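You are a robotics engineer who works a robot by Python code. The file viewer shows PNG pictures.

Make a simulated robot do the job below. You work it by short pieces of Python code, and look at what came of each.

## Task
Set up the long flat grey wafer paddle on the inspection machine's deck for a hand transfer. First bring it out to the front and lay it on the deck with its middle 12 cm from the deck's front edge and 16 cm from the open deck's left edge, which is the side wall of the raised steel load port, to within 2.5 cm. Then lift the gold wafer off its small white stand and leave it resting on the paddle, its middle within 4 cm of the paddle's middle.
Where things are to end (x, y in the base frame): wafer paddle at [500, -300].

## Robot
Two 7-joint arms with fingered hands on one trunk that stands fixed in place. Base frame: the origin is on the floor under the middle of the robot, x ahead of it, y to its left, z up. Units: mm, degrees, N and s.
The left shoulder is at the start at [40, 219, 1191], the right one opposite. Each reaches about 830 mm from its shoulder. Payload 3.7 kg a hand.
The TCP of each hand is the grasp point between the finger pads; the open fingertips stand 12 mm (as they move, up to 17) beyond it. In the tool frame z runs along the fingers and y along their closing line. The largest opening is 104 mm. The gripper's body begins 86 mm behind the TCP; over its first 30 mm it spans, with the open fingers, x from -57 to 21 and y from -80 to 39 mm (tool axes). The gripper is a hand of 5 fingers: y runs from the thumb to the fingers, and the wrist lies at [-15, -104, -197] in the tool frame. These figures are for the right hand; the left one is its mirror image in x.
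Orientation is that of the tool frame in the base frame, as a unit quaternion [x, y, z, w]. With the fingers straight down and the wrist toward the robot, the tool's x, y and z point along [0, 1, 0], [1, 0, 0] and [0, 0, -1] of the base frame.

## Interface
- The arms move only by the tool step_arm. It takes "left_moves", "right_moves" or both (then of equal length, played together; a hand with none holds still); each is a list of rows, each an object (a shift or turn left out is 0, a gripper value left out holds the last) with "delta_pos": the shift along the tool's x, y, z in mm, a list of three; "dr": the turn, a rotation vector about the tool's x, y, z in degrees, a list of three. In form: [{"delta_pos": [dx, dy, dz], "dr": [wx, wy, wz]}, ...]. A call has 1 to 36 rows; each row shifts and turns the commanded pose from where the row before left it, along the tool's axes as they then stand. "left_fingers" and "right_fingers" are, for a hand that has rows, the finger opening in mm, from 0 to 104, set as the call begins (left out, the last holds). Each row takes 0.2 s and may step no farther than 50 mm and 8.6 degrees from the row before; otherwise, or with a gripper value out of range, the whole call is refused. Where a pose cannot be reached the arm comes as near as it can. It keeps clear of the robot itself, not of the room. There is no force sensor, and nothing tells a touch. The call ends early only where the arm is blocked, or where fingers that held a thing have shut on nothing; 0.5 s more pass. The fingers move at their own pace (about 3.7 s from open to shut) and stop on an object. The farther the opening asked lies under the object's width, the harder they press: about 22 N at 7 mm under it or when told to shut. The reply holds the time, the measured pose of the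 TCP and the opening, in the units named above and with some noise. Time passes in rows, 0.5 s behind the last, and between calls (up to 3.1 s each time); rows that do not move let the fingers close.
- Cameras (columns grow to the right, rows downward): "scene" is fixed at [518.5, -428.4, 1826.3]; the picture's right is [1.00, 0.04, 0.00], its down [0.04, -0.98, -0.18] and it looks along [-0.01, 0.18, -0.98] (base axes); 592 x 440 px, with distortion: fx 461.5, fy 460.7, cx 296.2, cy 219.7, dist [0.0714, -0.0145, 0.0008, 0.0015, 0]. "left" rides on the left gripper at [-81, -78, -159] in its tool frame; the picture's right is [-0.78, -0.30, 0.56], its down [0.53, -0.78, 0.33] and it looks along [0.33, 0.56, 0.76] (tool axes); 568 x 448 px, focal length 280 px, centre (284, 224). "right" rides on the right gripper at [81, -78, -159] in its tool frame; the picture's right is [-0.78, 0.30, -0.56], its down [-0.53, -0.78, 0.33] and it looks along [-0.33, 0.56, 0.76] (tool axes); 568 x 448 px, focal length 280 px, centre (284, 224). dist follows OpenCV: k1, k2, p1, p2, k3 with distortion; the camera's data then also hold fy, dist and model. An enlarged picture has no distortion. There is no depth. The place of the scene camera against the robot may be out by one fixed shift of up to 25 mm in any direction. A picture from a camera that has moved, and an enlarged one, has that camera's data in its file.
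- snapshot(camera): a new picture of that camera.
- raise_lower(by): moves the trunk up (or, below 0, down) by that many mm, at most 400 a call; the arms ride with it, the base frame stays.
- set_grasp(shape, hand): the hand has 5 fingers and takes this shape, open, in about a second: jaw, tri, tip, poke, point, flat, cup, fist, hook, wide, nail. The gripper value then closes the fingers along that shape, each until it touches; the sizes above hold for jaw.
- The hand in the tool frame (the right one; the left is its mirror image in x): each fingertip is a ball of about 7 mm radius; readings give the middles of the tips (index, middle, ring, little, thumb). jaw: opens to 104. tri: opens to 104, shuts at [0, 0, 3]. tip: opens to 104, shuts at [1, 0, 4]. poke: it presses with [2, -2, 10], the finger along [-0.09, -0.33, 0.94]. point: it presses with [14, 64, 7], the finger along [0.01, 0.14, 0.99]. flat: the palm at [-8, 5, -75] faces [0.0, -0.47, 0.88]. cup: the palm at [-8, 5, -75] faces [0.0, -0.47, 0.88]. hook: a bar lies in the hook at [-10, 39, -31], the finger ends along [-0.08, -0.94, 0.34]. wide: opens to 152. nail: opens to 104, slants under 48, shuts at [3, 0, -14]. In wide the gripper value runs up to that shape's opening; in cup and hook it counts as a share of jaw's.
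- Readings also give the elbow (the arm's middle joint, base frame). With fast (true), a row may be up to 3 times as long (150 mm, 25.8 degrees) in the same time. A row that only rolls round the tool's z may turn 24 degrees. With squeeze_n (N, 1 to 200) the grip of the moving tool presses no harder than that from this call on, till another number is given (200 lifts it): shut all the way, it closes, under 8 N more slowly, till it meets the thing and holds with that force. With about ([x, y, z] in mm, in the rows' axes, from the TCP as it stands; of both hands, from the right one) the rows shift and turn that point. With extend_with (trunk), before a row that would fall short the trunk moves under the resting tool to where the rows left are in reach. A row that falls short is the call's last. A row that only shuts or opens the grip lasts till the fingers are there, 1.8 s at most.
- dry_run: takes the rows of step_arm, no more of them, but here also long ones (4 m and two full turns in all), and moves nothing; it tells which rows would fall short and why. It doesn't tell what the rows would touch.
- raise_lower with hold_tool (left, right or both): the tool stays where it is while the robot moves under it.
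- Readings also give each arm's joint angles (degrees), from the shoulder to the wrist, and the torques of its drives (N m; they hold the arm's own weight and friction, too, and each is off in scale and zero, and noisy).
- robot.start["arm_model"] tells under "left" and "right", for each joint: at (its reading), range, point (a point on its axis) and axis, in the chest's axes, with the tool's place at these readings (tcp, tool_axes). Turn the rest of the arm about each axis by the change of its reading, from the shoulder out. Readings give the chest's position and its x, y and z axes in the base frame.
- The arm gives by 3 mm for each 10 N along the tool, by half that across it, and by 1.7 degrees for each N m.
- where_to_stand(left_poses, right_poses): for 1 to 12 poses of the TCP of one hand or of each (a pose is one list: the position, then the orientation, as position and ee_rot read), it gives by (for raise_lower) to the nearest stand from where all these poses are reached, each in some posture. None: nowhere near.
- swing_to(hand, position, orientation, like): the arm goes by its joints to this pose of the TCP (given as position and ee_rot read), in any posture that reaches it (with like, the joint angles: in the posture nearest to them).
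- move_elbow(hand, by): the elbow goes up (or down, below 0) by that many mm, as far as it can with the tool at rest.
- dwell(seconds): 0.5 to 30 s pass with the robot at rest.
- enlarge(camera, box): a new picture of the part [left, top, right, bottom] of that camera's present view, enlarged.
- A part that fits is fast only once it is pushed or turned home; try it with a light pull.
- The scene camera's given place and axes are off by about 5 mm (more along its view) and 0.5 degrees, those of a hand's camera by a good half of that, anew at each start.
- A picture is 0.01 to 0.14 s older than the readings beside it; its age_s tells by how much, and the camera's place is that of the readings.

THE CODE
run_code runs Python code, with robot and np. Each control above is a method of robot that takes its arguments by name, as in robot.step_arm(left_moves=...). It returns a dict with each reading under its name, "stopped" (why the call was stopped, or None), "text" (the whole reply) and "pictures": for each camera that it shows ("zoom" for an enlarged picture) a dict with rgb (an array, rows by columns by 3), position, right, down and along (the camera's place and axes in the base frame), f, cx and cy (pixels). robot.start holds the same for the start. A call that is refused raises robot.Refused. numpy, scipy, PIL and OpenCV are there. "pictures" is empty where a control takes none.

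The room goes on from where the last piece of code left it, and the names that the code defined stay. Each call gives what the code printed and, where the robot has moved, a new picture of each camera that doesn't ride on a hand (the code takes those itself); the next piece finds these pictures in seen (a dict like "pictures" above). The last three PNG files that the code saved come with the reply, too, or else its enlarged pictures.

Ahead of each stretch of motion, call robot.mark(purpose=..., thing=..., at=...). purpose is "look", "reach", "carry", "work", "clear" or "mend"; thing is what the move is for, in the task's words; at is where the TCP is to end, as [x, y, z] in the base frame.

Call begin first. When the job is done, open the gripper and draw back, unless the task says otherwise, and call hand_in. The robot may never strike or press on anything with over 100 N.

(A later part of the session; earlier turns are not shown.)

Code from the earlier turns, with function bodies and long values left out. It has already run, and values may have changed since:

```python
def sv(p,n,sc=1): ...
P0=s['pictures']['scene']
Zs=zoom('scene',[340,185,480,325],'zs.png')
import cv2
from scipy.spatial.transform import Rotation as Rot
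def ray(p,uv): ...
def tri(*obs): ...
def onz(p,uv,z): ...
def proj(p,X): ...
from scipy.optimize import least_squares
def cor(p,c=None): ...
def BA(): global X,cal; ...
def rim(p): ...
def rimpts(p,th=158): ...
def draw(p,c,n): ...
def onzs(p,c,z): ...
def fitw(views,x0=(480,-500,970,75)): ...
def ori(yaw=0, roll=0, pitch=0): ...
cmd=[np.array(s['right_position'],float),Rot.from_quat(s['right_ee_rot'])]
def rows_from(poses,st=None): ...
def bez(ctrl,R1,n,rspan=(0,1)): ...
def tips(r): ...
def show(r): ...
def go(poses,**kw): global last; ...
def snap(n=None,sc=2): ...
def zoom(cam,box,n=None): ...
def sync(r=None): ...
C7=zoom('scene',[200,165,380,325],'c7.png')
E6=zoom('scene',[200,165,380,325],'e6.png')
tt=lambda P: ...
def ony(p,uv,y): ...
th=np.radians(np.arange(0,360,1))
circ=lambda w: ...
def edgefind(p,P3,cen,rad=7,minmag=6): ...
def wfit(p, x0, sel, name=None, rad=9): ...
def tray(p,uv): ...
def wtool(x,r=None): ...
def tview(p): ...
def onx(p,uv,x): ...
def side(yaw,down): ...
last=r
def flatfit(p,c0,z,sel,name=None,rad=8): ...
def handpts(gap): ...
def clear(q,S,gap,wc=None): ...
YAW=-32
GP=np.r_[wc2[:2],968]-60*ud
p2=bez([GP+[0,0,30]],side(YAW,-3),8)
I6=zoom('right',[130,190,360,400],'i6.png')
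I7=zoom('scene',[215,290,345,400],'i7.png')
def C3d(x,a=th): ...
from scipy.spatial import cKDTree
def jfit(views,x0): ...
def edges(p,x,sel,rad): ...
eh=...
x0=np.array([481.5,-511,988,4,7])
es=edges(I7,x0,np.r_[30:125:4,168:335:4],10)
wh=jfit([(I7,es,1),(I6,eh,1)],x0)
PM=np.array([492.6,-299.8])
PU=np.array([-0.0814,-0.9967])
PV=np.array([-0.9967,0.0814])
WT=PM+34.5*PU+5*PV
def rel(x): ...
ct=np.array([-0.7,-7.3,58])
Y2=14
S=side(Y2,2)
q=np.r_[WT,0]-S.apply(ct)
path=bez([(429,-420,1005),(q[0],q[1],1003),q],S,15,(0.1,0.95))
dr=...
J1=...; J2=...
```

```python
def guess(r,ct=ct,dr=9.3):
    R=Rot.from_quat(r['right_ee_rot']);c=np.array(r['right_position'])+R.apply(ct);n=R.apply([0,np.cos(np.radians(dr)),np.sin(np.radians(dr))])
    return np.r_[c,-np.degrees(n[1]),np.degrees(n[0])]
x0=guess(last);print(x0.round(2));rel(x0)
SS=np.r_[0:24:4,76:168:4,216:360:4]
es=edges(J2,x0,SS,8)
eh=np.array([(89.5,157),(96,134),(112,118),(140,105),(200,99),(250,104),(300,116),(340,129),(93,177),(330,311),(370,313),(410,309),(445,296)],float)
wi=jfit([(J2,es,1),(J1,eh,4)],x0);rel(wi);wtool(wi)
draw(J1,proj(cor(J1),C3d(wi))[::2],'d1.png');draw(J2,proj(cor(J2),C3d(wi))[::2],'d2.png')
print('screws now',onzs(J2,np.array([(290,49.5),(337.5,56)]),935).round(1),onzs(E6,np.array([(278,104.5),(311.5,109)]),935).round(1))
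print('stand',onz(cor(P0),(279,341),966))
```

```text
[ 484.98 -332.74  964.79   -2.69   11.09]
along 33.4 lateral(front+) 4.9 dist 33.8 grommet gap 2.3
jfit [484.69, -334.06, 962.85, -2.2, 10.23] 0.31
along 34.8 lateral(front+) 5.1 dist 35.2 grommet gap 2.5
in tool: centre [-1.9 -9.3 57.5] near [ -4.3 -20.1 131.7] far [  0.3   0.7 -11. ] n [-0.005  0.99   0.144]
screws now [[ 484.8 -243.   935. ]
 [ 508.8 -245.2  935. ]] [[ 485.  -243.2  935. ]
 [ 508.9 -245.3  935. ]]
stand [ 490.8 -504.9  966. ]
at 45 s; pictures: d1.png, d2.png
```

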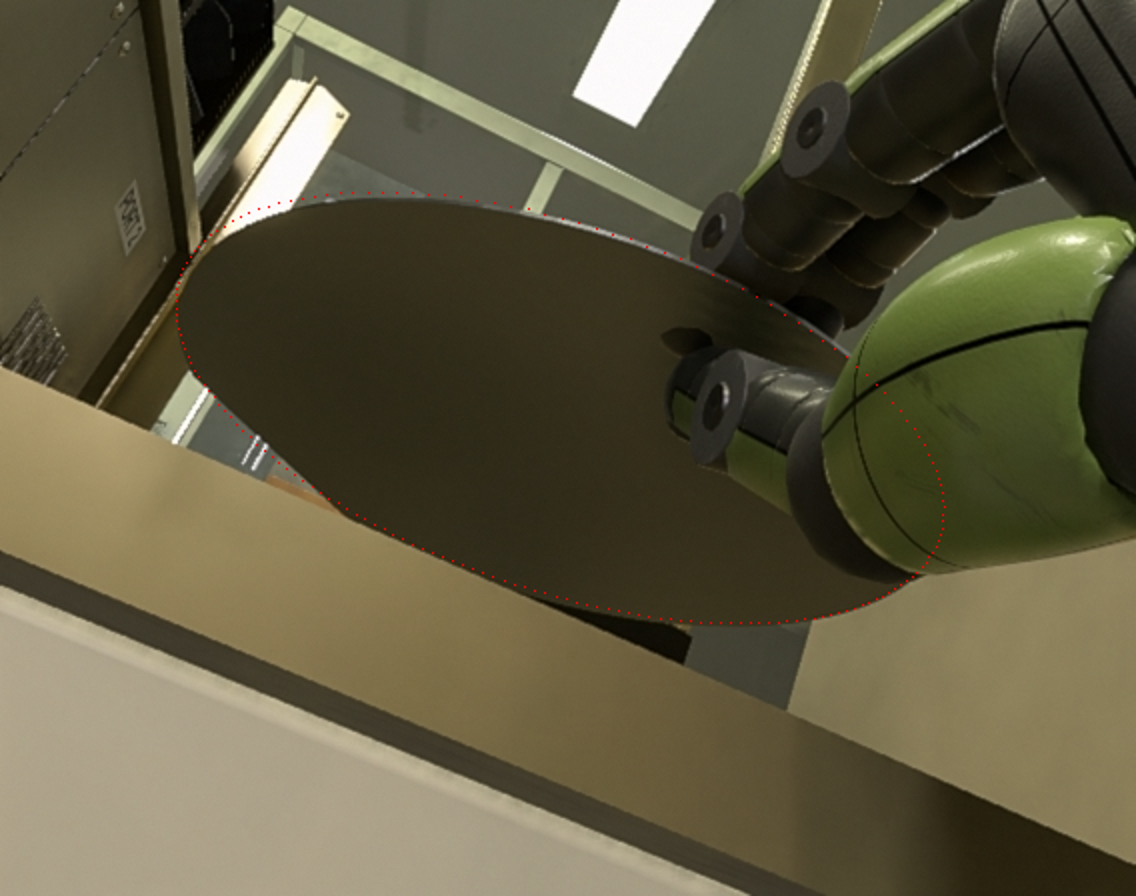

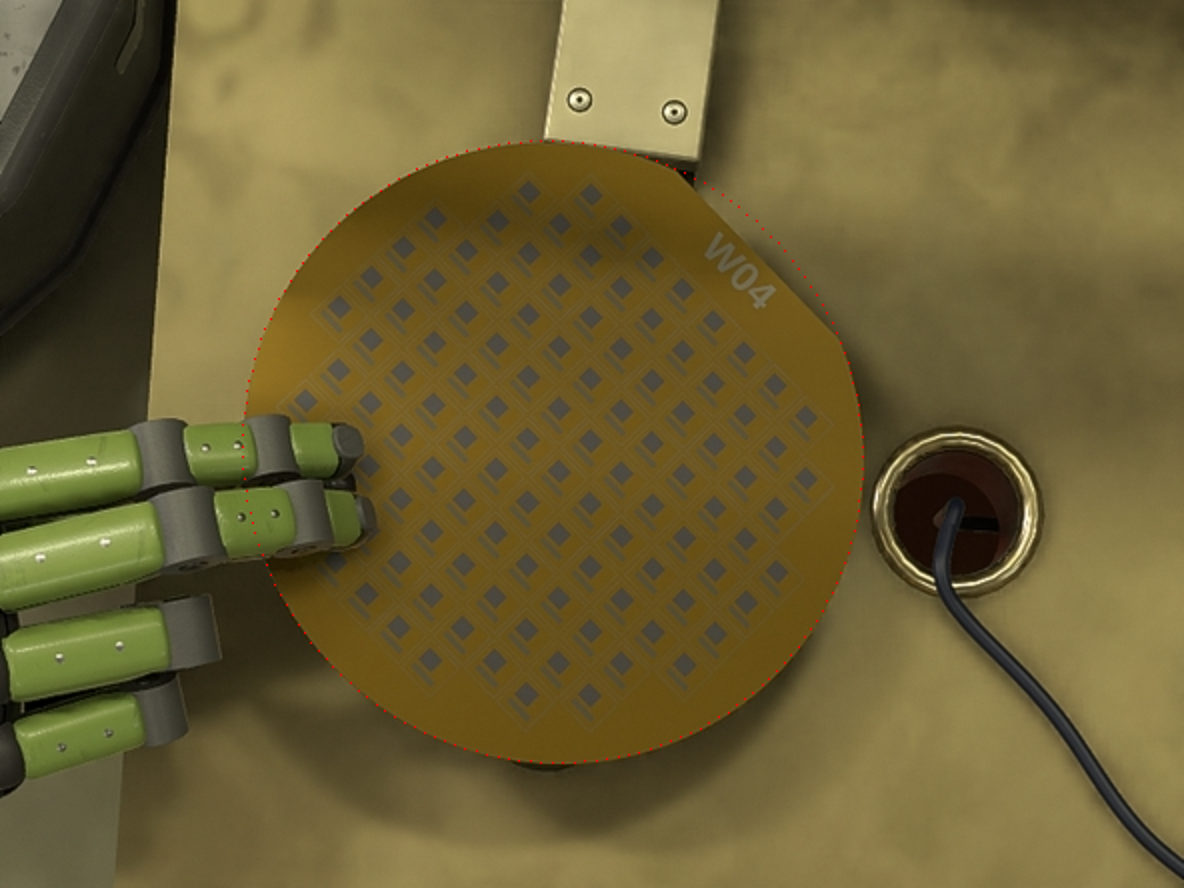

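```python
T0=cmd[0].copy();dv=np.array([np.cos(np.radians(Y2)),np.sin(np.radians(Y2)),0]);ZD=921.4
def pose_h(h,pitch,fw=None):
    f=132-np.sqrt(133**2-h*h) if fw is None else fw
    return (np.r_[T0[:2],ZD+0.7+h]+f*dv,side(Y2,pitch))
path=[pose_h(52,3,.5),pose_h(49.5,5.5,2.5),pose_h(46.5,8,4.5),pose_h(44,10,5.5),pose_h(41,13),pose_h(38,16),pose_h(34.5,19.5),pose_h(31,23.5),pose_h(28,27.5),pose_h(25.5,31.5),pose_h(23.7,34.5),pose_h(23,36)]
print([clear(a,b,-2)[:2] for a,b in path])
r=go(path)
K1=zoom('right',[130,150,360,400],'k1.png')
K2=zoom('scene',[210,190,360,303],'k2.png')
R8=snap('r8.png')
```

```text
[[11.2, 2.0], [11.1, 2.0], [10.4, 2.0], [10.0, 2.0], [10.3, 2.0], [11.0, 2.0], [11.8, 2.0], [10.7, 1.0], [9.7, 1.0], [9.3, 1.0], [9.0, 1.0], [8.6, 0.0]]
t 48.0
stopped None
right_position [430.0, -347.2, 946.6]
right_ee_rot [0.549, 0.699, 0.362, 0.283]
right_finger_gap 0.1
right_fingertips [[6.5, 4.0, 2.9], [-9.2, 4.9, 3.3], [-25.2, -3.9, -65.7], [-37.2, -6.4, -71.6], [0.3, -7.7, 2.9]]
right_joint angles [45.8, 91.0, -96.1, 120.2, -83.7, -50.3, 153.6]
right_joint torques [3.15, 7.52, 3.22, 2.05, 0.06, -0.06, -0.04]
right_elbow [48.9, -538.8, 1180.3]
left_position [353.5, -70.1, 1199.8]
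tips [[433.0, -339.8, 948.2], [437.6, -354.8, 948.7], [381.8, -385.0, 981.4], [378.5, -398.2, 982.7], [427.9, -347.4, 938.6]]
at 48 s; pictures: scene, k1.png, k2.png, r8.png
```

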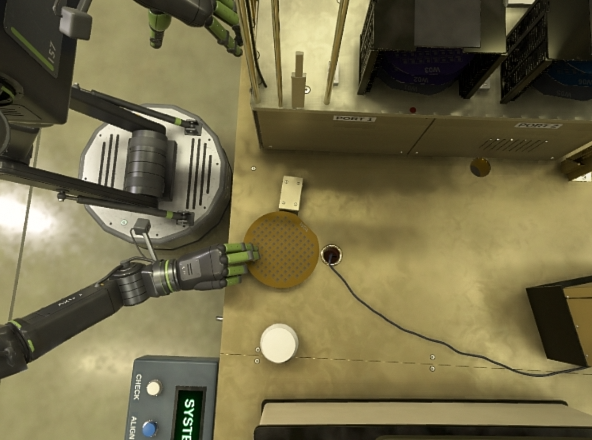

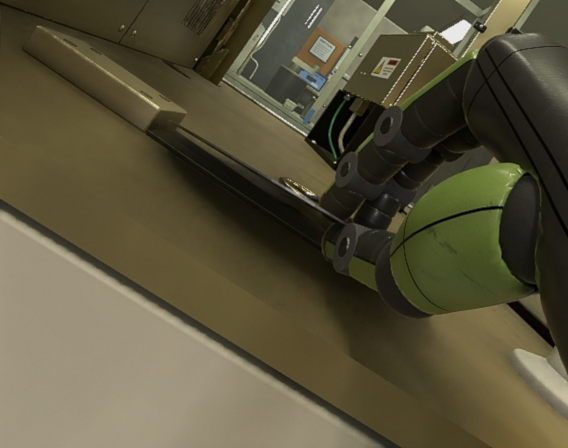

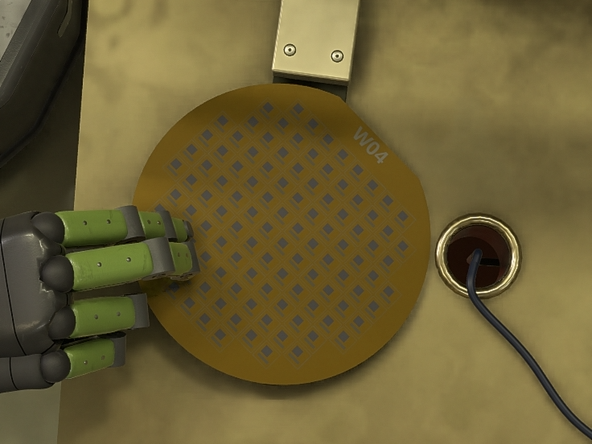

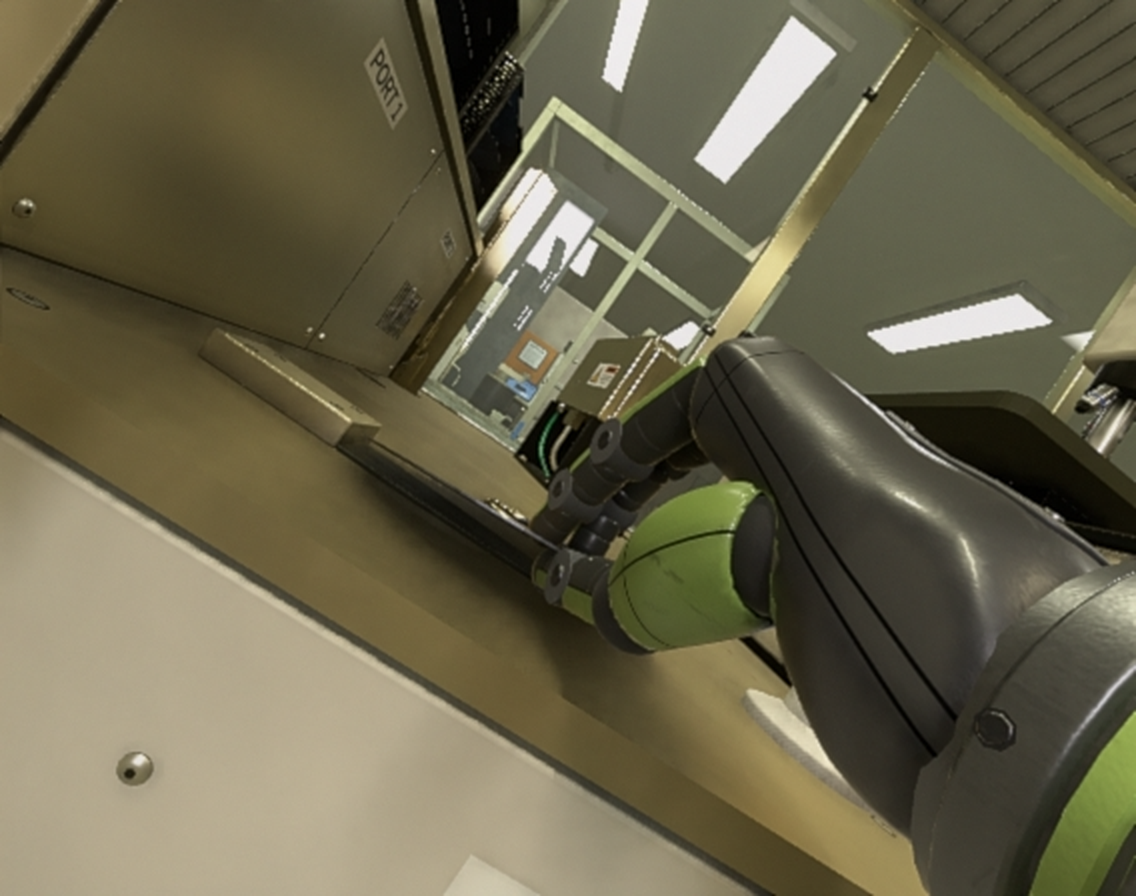

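```python
def leanfit(p,x0,sel=None,name=None):
    x0=np.array(x0,float)
    for rd in (7,3):
        e=edges(p,x0,SS if sel is None else sel,rd)
        q=cor(p);d=q['along']+np.outer((e[:,0]-q['cx'])/q['f'],q['right'])+np.outer((e[:,1]-q['cy'])/q['f'],q['down'])
        n=Rot.from_rotvec([x0[3],x0[4],0],degrees=True).apply([0,0,1])
        def res(x):
            c=np.r_[x[:2],x0[2]];P=q['position']+d*(((c-q['position'])@n)/(d@n))[:,None];return np.linalg.norm(P-c,axis=1)-x[2]
        so=least_squares(res,[x0[0],x0[1],75],loss='cauchy',f_scale=.3);x0[:2]=so.x[:2]
    if name: draw(p,proj(q,C3d(x0))[::2],name)
    print('lean fit',so.x.round(2),np.median(abs(so.fun)).round(2));rel(x0);return x0
def lean(t,c=(485.5,-334)): return [c[0],c[1],ZD+.7+75*np.sin(np.radians(t)),-t*dv[1],t*dv[0]]
wj=leanfit(K2,lean(9.5),name='d1.png')
K3=zoom('right',[150,190,340,340],'k3.png')
draw(K3,np.vstack([proj(cor(K3),C3d(wj))[::4],proj(cor(K3),tips(last)[[0,1,4]]),proj(cor(K3),[(476.7,-254.8,ZD),(476.7,-254.8,935),(515.1,-257.3,935)]+[(380,y,ZD) for y in range(-400,-200,5)])]),'d2.png')
```

```text
lean fit [ 485.54 -334.6    75.06] 0.06
along 35.3 lateral(front+) 4.2 dist 35.5 grommet gap 1.7
at 48 s; pictures: d1.png, k3.png, d2.png
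```

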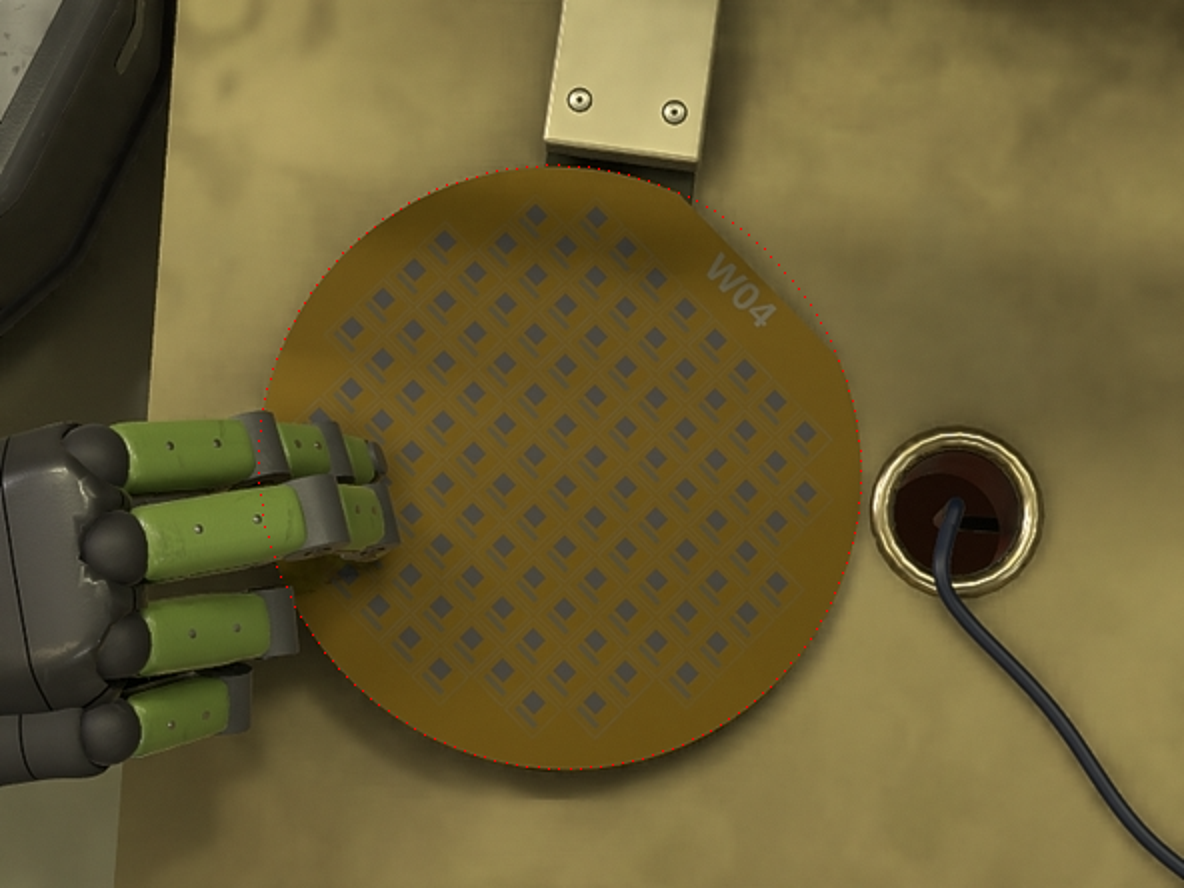

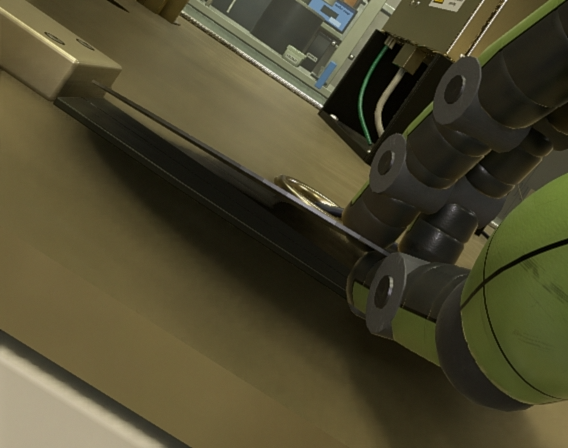

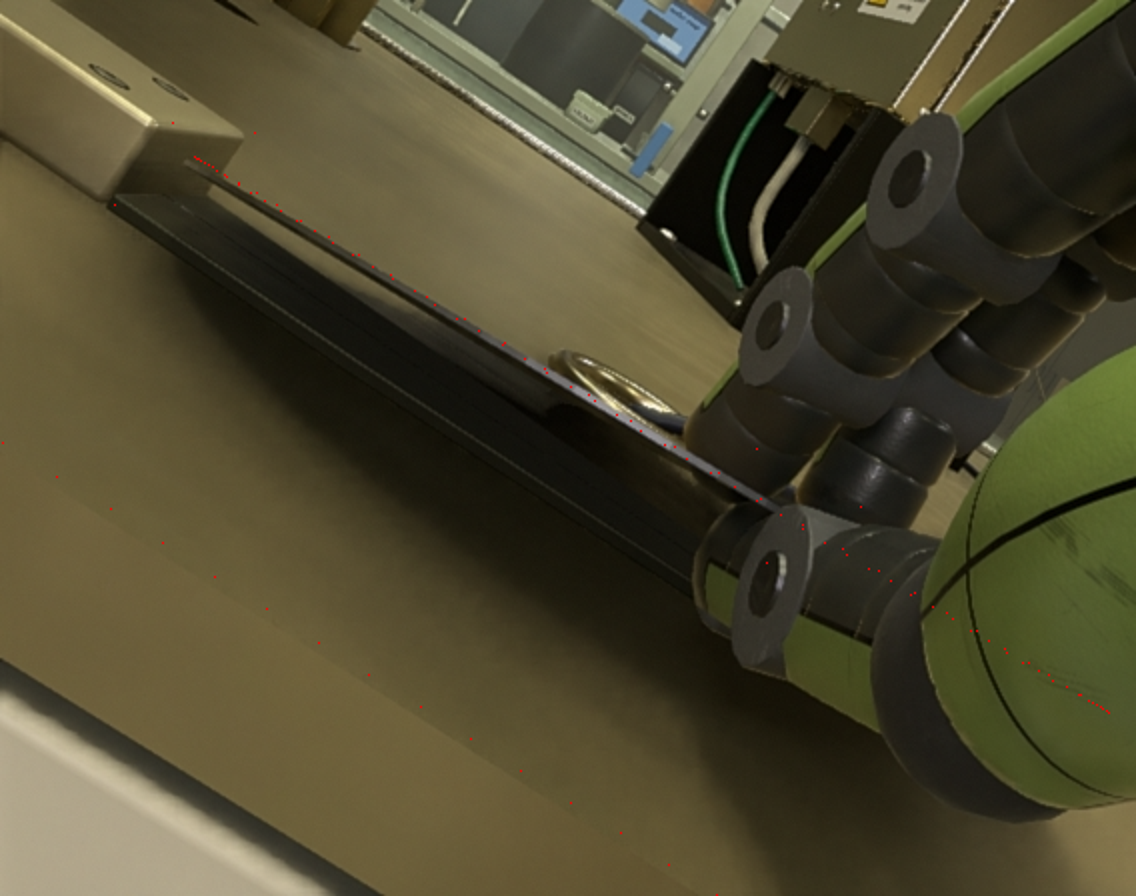

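```python
robot.mark(purpose='clear',thing='gold wafer',at=[395,-346,945])
a=cmd[0].copy();d=3.3*dv+np.array([0,1.5,-1.5])
r=go([(a+d*k,cmd[1]) for k in (.45,.85,1)],right_fingers=13)
K4=zoom('scene',[210,190,360,303],'k4.png');wk=leanfit(K4,lean(7,wj[:2]))
K5=zoom('right',[150,190,340,340],'k5.png')
```

```text
t 49.0
stopped None
right_position [434.4, -344.8, 942.6]
right_ee_rot [0.551, 0.7, 0.357, 0.281]
right_finger_gap 14.4
right_fingertips [[7.9, 13.3, 3.9], [-8.8, 13.5, 4.9], [-25.1, -6.3, -59.9], [-36.6, -8.6, -66.2], [0.3, -16.2, 3.6]]
right_joint angles [45.9, 90.5, -95.9, 120.0, -83.0, -49.6, 153.0]
right_joint torques [4.19, 6.84, 4.64, 1.9, -0.39, -1.2, -0.03]
right_elbow [50.7, -533.4, 1176.8]
left_position [353.4, -70.2, 1199.9]
tips [[443.2, -334.5, 951.1], [448.0, -350.6, 950.7], [389.6, -381.5, 972.7], [386.0, -394.1, 974.5], [427.9, -346.1, 927.4]]
lean fit [ 487.12 -333.14   75.06] 0.06
along 33.7 lateral(front+) 2.8 dist 33.8 grommet gap 0.2
at 49 s; pictures: scene, k4.png, k5.png
```

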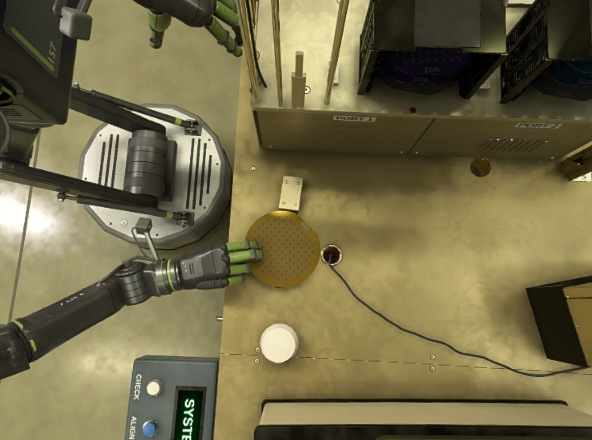

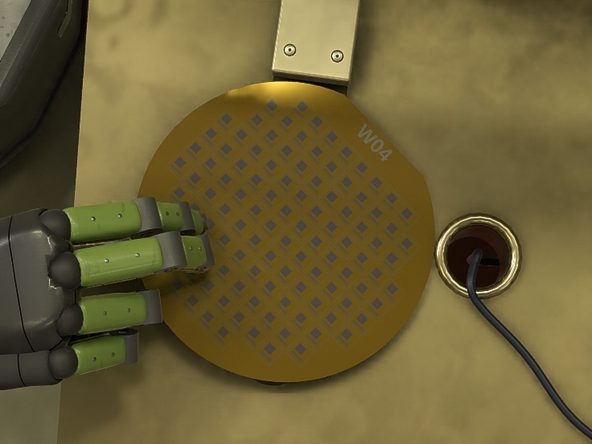

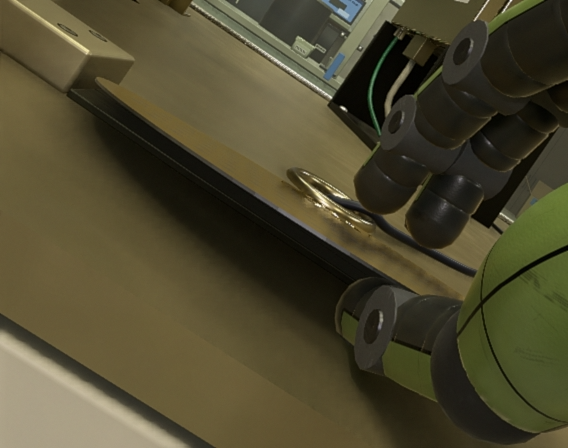

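```python
sync();tt_=np.array([0,-15.5,3]);B=cmd[0]+cmd[1].apply(tt_);print(B)
def tp(back,up,pitch):
    S=side(Y2,pitch);return (B+[-back,0,up]-S.apply(tt_),S)
pa=[tp(0.7,.5,37.5),tp(2.2,1,41),tp(4.5,1.3,45),tp(7,1.3,49),tp(9.5,1.3,52),tp(12,1.3,54)]
pb=[tp(14,1.3,54),tp(16.5,1.3,54),tp(19,1.3,54),tp(21.5,1.3,54),tp(24,1.3,54),tp(27,1.3,54),tp(31,1.5,54),tp(36,2,54)]
dr=robot.dry_run(right_moves=rows_from(pa+pb))['text'];print(dr)
if dr.startswith('every'):
    r=go(pa)
    K6=zoom('scene',[210,190,360,303],'k6.png');wl=leanfit(K6,lean(6.5,wk[:2]))
    K7=zoom('right',[150,190,340,340],'k7.png')
```

```text
[ 427.91364035 -346.36718926  928.29192339]
every row is in reach
right fingertips at the last pose, as now bent (base frame): [[413.0, -332.0, 947.0], [416.0, -349.0, 946.0], [368.0, -378.0, 985.0], [367.0, -390.0, 990.0], [390.0, -346.0, 930.0]]
t 50.6
stopped None
right_position [426.1, -343.4, 941.9]
right_ee_rot [0.585, 0.751, 0.24, 0.191]
right_finger_gap 15.1
right_fingertips [[8.3, 14.3, 3.0], [-8.4, 13.5, 4.9], [-24.8, -7.1, -54.7], [-36.7, -8.0, -62.2], [0.3, -16.2, 3.6]]
right_joint angles [49.2, 96.7, -87.2, 127.2, -52.0, -25.5, 130.0]
right_joint torques [3.92, 7.01, 5.56, 1.95, -0.29, -0.82, -0.08]
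right_elbow [26.8, -536.3, 1202.6]
left_position [353.5, -70.2, 1199.8]
tips [[437.0, -332.1, 947.8], [441.5, -348.2, 945.9], [395.5, -376.4, 982.3], [393.4, -389.1, 988.0], [415.3, -345.9, 929.5]]
lean fit [ 487.25 -332.3    75.06] 0.11
along 32.8 lateral(front+) 2.7 dist 32.9 grommet gap 0.1
at 51 s; pictures: scene, k6.png, k7.png
```

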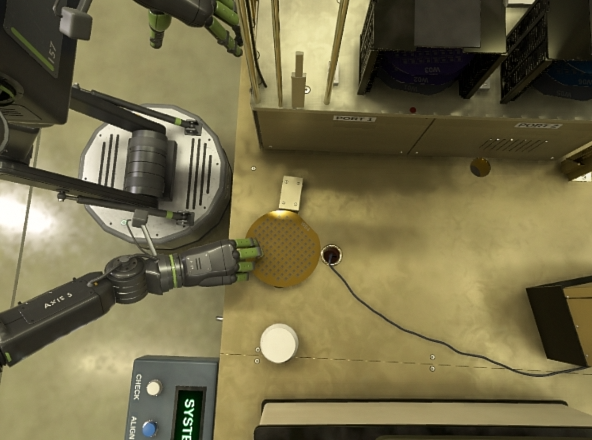

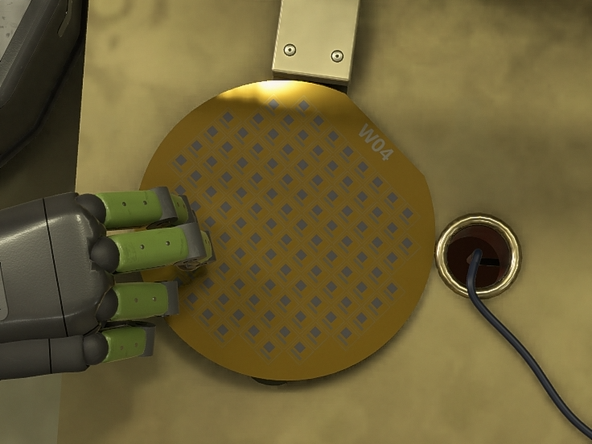

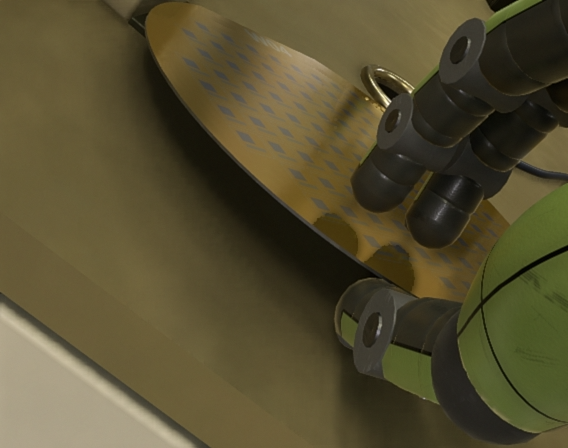

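```python
pb=[tp(13.5,1,54),tp(15.5,.7,54),tp(17.5,.5,54),tp(19.3,.5,54),tp(21,.5,54),tp(22.7,.5,54),tp(24.5,.5,54),tp(27,.7,54),tp(31,1.5,54),tp(36,2.5,54)]
r=go(pb)
K8=zoom('scene',[210,190,360,303],'k8.png');wm=leanfit(K8,[wl[0],wl[1],925,0,0])
K9=zoom('right',[130,150,360,340],'k9.png')
```

```text
t 52.9
stopped None
right_position [401.8, -342.8, 942.7]
right_ee_rot [0.584, 0.751, 0.242, 0.191]
right_finger_gap 14.9
right_fingertips [[8.3, 14.3, 3.0], [-8.4, 13.5, 4.9], [-24.8, -7.1, -54.7], [-36.7, -8.0, -62.2], [0.3, -16.2, 3.6]]
right_joint angles [53.0, 100.4, -93.7, 130.7, -56.6, -26.9, 132.6]
right_joint torques [3.15, 6.06, 5.01, 1.94, -0.36, -0.9, -0.01]
right_elbow [7.6, -536.1, 1213.6]
left_position [353.3, -70.2, 1199.9]
tips [[412.7, -331.5, 948.6], [417.2, -347.5, 946.7], [371.2, -375.9, 982.9], [369.1, -388.7, 988.5], [391.1, -345.3, 930.3]]
lean fit [ 489.77 -332.57   75.72] 0.47
along 32.9 lateral(front+) 0.1 dist 32.9 grommet gap -2.4
at 53 s; pictures: scene, k8.png, k9.png
```

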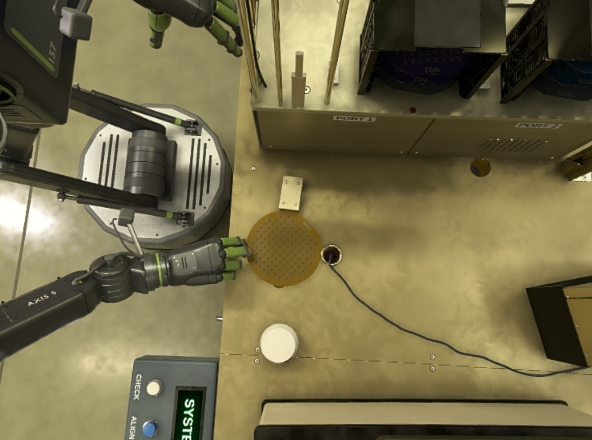

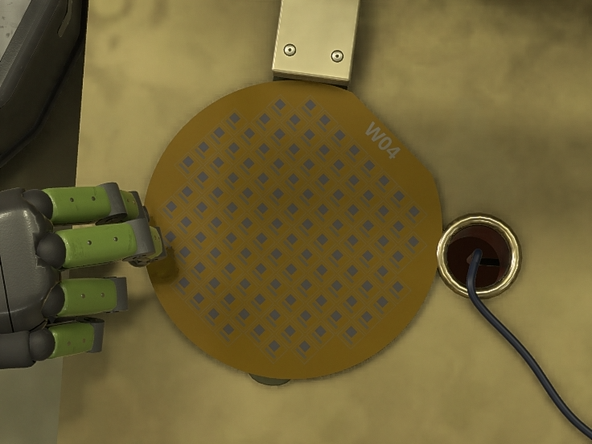

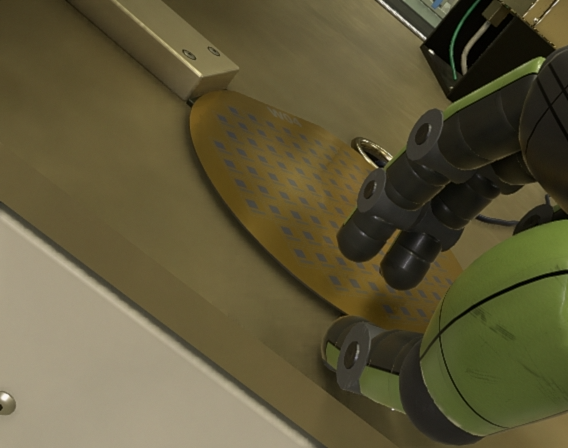

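```python
M1=zoom('scene',[280,195,372,275],'m1.png')
M2=zoom('right',[185,175,325,290],'m2.png')
c=rimpts(K8,168)
P=onzs(K8,c,925)[:,:2];ang=np.degrees(np.arctan2(P[:,1]+332.5,P[:,0]-489.7))%360;m=((ang<18)|(ang>75))&((ang<160)|(ang>210))
so=least_squares(lambda x:np.linalg.norm(P[m]-x[:2],axis=1)-x[2],[489,-332,75],loss='cauchy',f_scale=.3);print(so.x,np.median(abs(so.fun)));rel(so.x)
M3=zoom('left',[440,60,568,200],'m3.png')
```

```text
[ 490.1121268  -331.39589734   74.71239794] 0.22760707102709432
along 31.7 lateral(front+) -0.1 dist 31.7 grommet gap -2.6
at 53 s; pictures: m1.png, m2.png, m3.png
```

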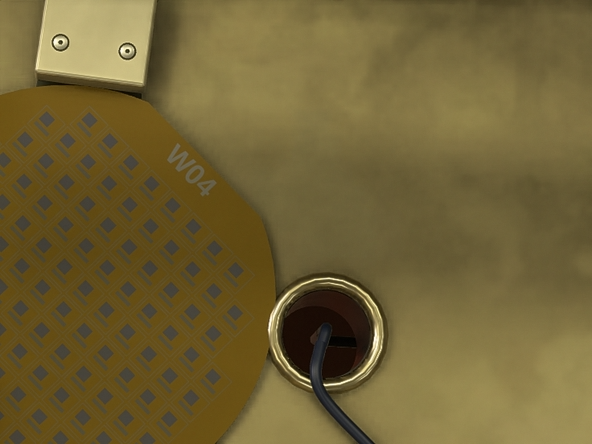

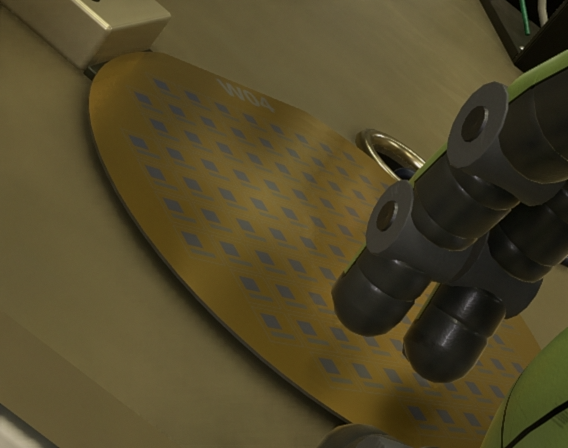

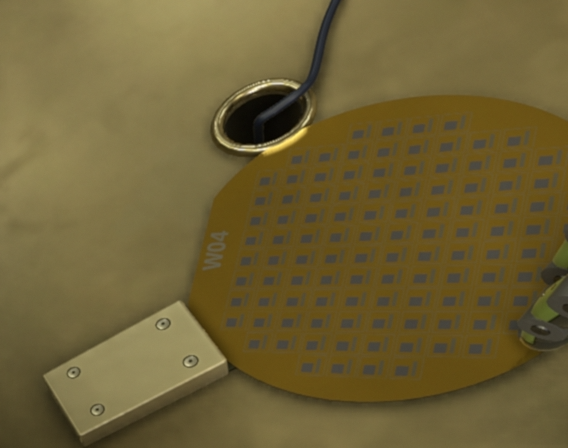

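```python
x0=np.array([490,-331.5,925,0,0.])
def satedge(p,x,sel,rad=8):
    q=dict(p);hs=cv2.cvtColor(p['rgb'],cv2.COLOR_RGB2HSV)[...,1];q['rgb']=np.dstack([hs]*3);return edges(q,x,sel,rad)
e1=satedge(K8,x0,np.r_[4:18:3,105:160:3,210:250:3,280:345:3],4)
e2=satedge(M2,x0,np.r_[8:19:2,70:180:2],12)
e3=satedge(M3,x0,np.r_[6:19:3,100:165:3,290:345:3],8)
wn=jfit([(K8,e1,1),(M2,e2,3),(M3,e3,3)],x0);rel(wn)
wn2=jfit([(K8,e1,1),(M2,e2,2)],x0)
draw(M2,np.vstack([proj(cor(M2),C3d(x0))[::2],proj(cor(M2),[(476.7,-254.8,ZD),(476.7,-254.8,935),(515.1,-257.3,935)])]),'d1.png')
M4=zoom('right',[195,175,245,214],'m4.png');M5=zoom('scene',[305,235,355,273],'m5.png')
```

```text
jfit [489.99, -331.68, 926.04, -0.91, -0.54] 0.39
along 32.0 lateral(front+) 0.0 dist 32.0 grommet gap -2.5
jfit [489.93, -331.66, 924.98, -0.22, 0.02] 0.26
at 53 s; pictures: d1.png, m4.png, m5.png
```

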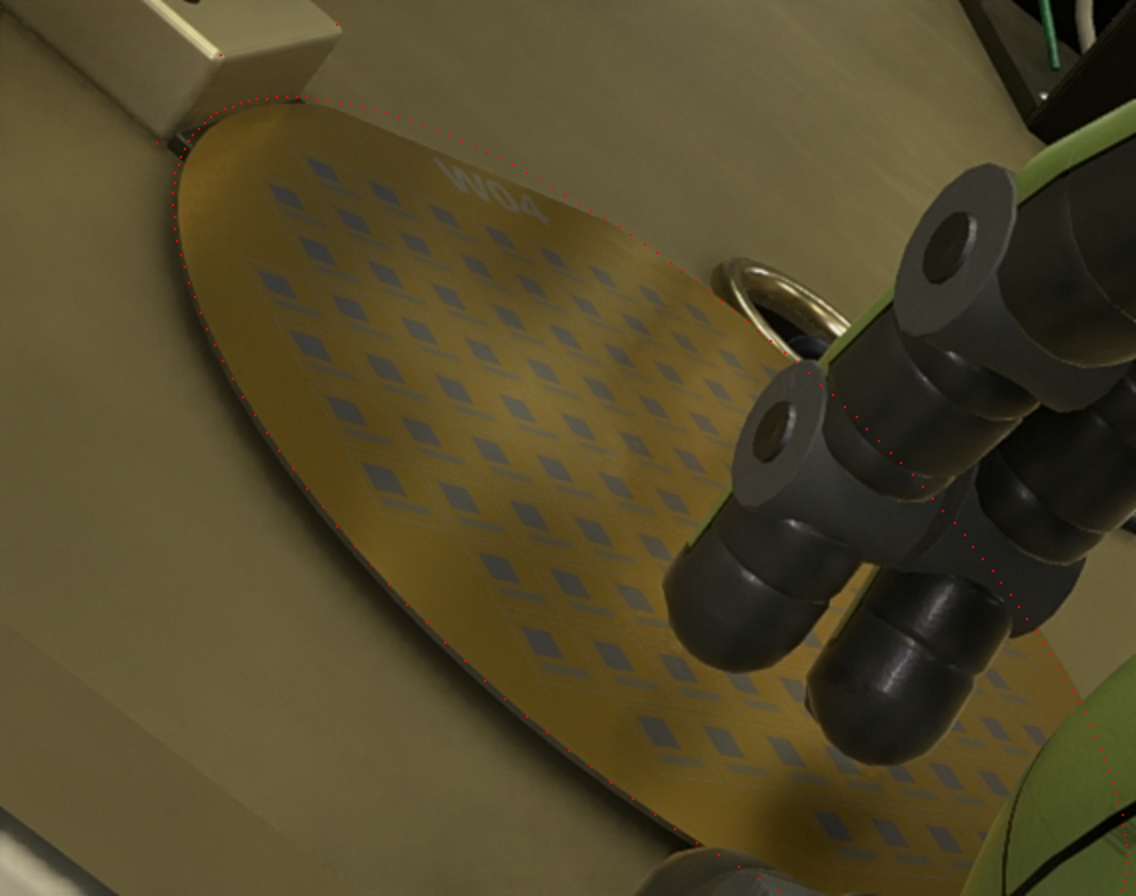

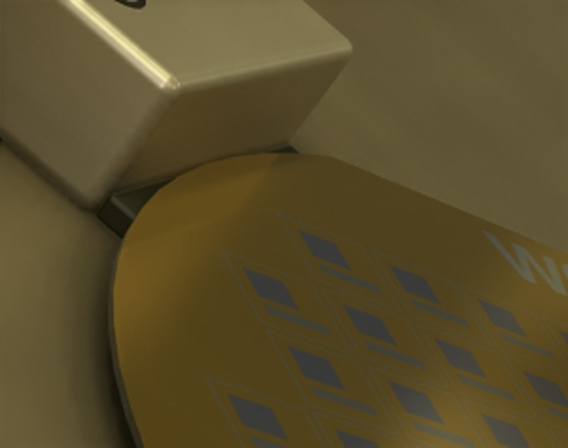

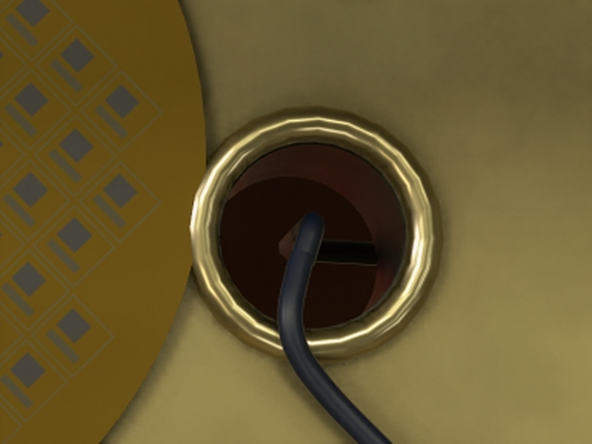

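```python
a=cmd[0].copy();E=np.array([370,-385,1030.])
path=[(a+(E-a)*k,cmd[1]) for k in (.1,.24,.42,.6,.76,.89,.97,1)]
dr=robot.dry_run(right_moves=rows_from(path))['text'];print(dr,clear(E,cmd[1],70))
if dr.startswith('every'):
    robot.mark(purpose='clear',thing='gold wafer',at=E.tolist())
    r=go(path,right_fingers=65,squeeze_n=200)
N1=zoom('scene',[200,140,400,300],'n1.png')
e=satedge(N1,np.array([490,-331.6,925,0,0.]),np.r_[4:18:3,105:250:3,280:345:3],4)
P=onzs(N1,e,925)[:,:2];so=least_squares(lambda x:np.linalg.norm(P-x[:2],axis=1)-x[2],[489,-332,75],loss='cauchy',f_scale=.3);print(so.x);rel(so.x)
print('paddle ends expected at',proj(cor(N1),[(501.6,-189.5,935),(483.6,-410,924)]).round(1))
R9=snap('r9.png')
```

```text
every row is in reach
right fingertips at the last pose, as now bent (base frame): [[380.0, -373.0, 1035.0], [385.0, -390.0, 1035.0], [338.0, -418.0, 1070.0], [336.0, -430.0, 1076.0], [358.0, -387.0, 1018.0]] [83.2, 0.0, 154.0, 222.0]
t 55.6
stopped None
right_position [369.7, -384.9, 1030.2]
right_ee_rot [0.584, 0.751, 0.242, 0.191]
right_finger_gap 66.3
right_fingertips [[9.3, 40.3, 4.2], [-7.3, 38.1, 4.5], [-24.8, -7.1, -54.7], [-36.7, -8.0, -62.2], [0.2, -40.7, 2.4]]
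right_joint angles [67.1, 118.9, -90.6, 134.8, -66.7, -6.1, 150.3]
right_joint torques [0.08, 3.44, 5.64, 0.51, 0.11, -1.2, -0.11]
right_elbow [-85.0, -504.7, 1243.9]
left_position [353.5, -70.7, 1198.3]
tips [[401.4, -367.2, 1050.4], [403.9, -383.7, 1048.9], [339.1, -418.0, 1070.4], [337.0, -430.8, 1076.0], [339.1, -392.5, 1004.4]]
[ 490.01348362 -331.33788951   75.01544825]
along 31.6 lateral(front+) 0.0 dist 31.6 grommet gap -2.5
paddle ends expected at [[277.7 101.7]
 [236.8 410.9]]
at 56 s; pictures: scene, n1.png, r9.png
```

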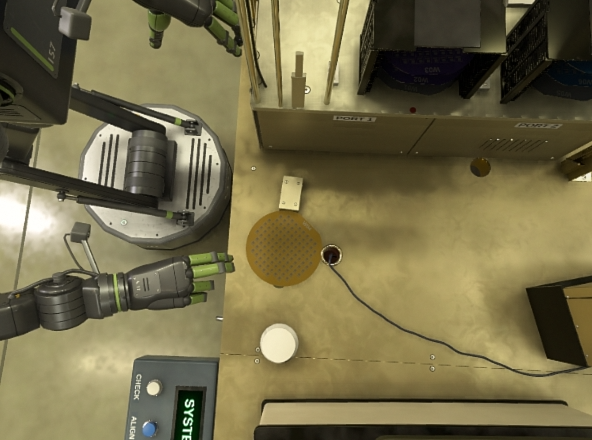

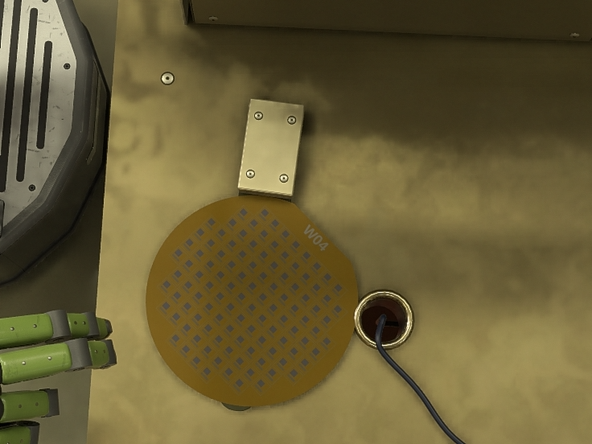

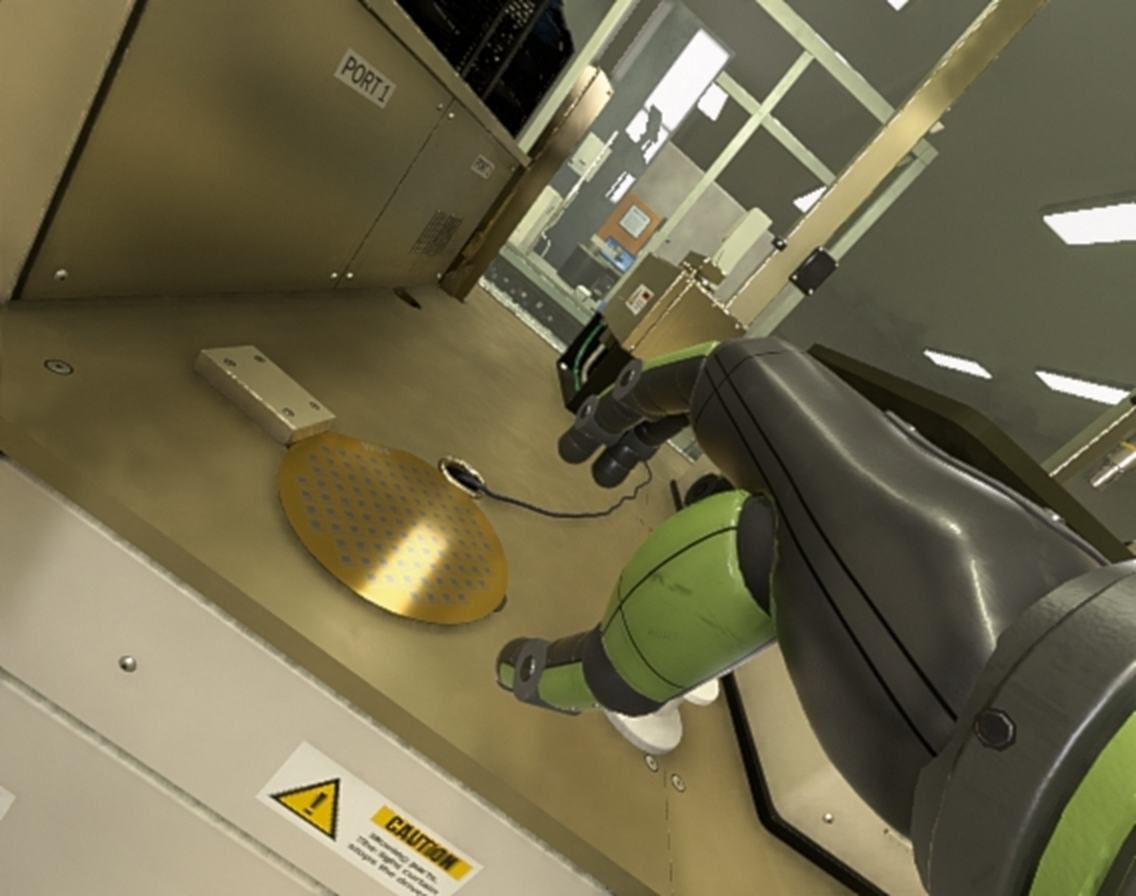

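Request:
hand_in()

```text
Handed in.
```

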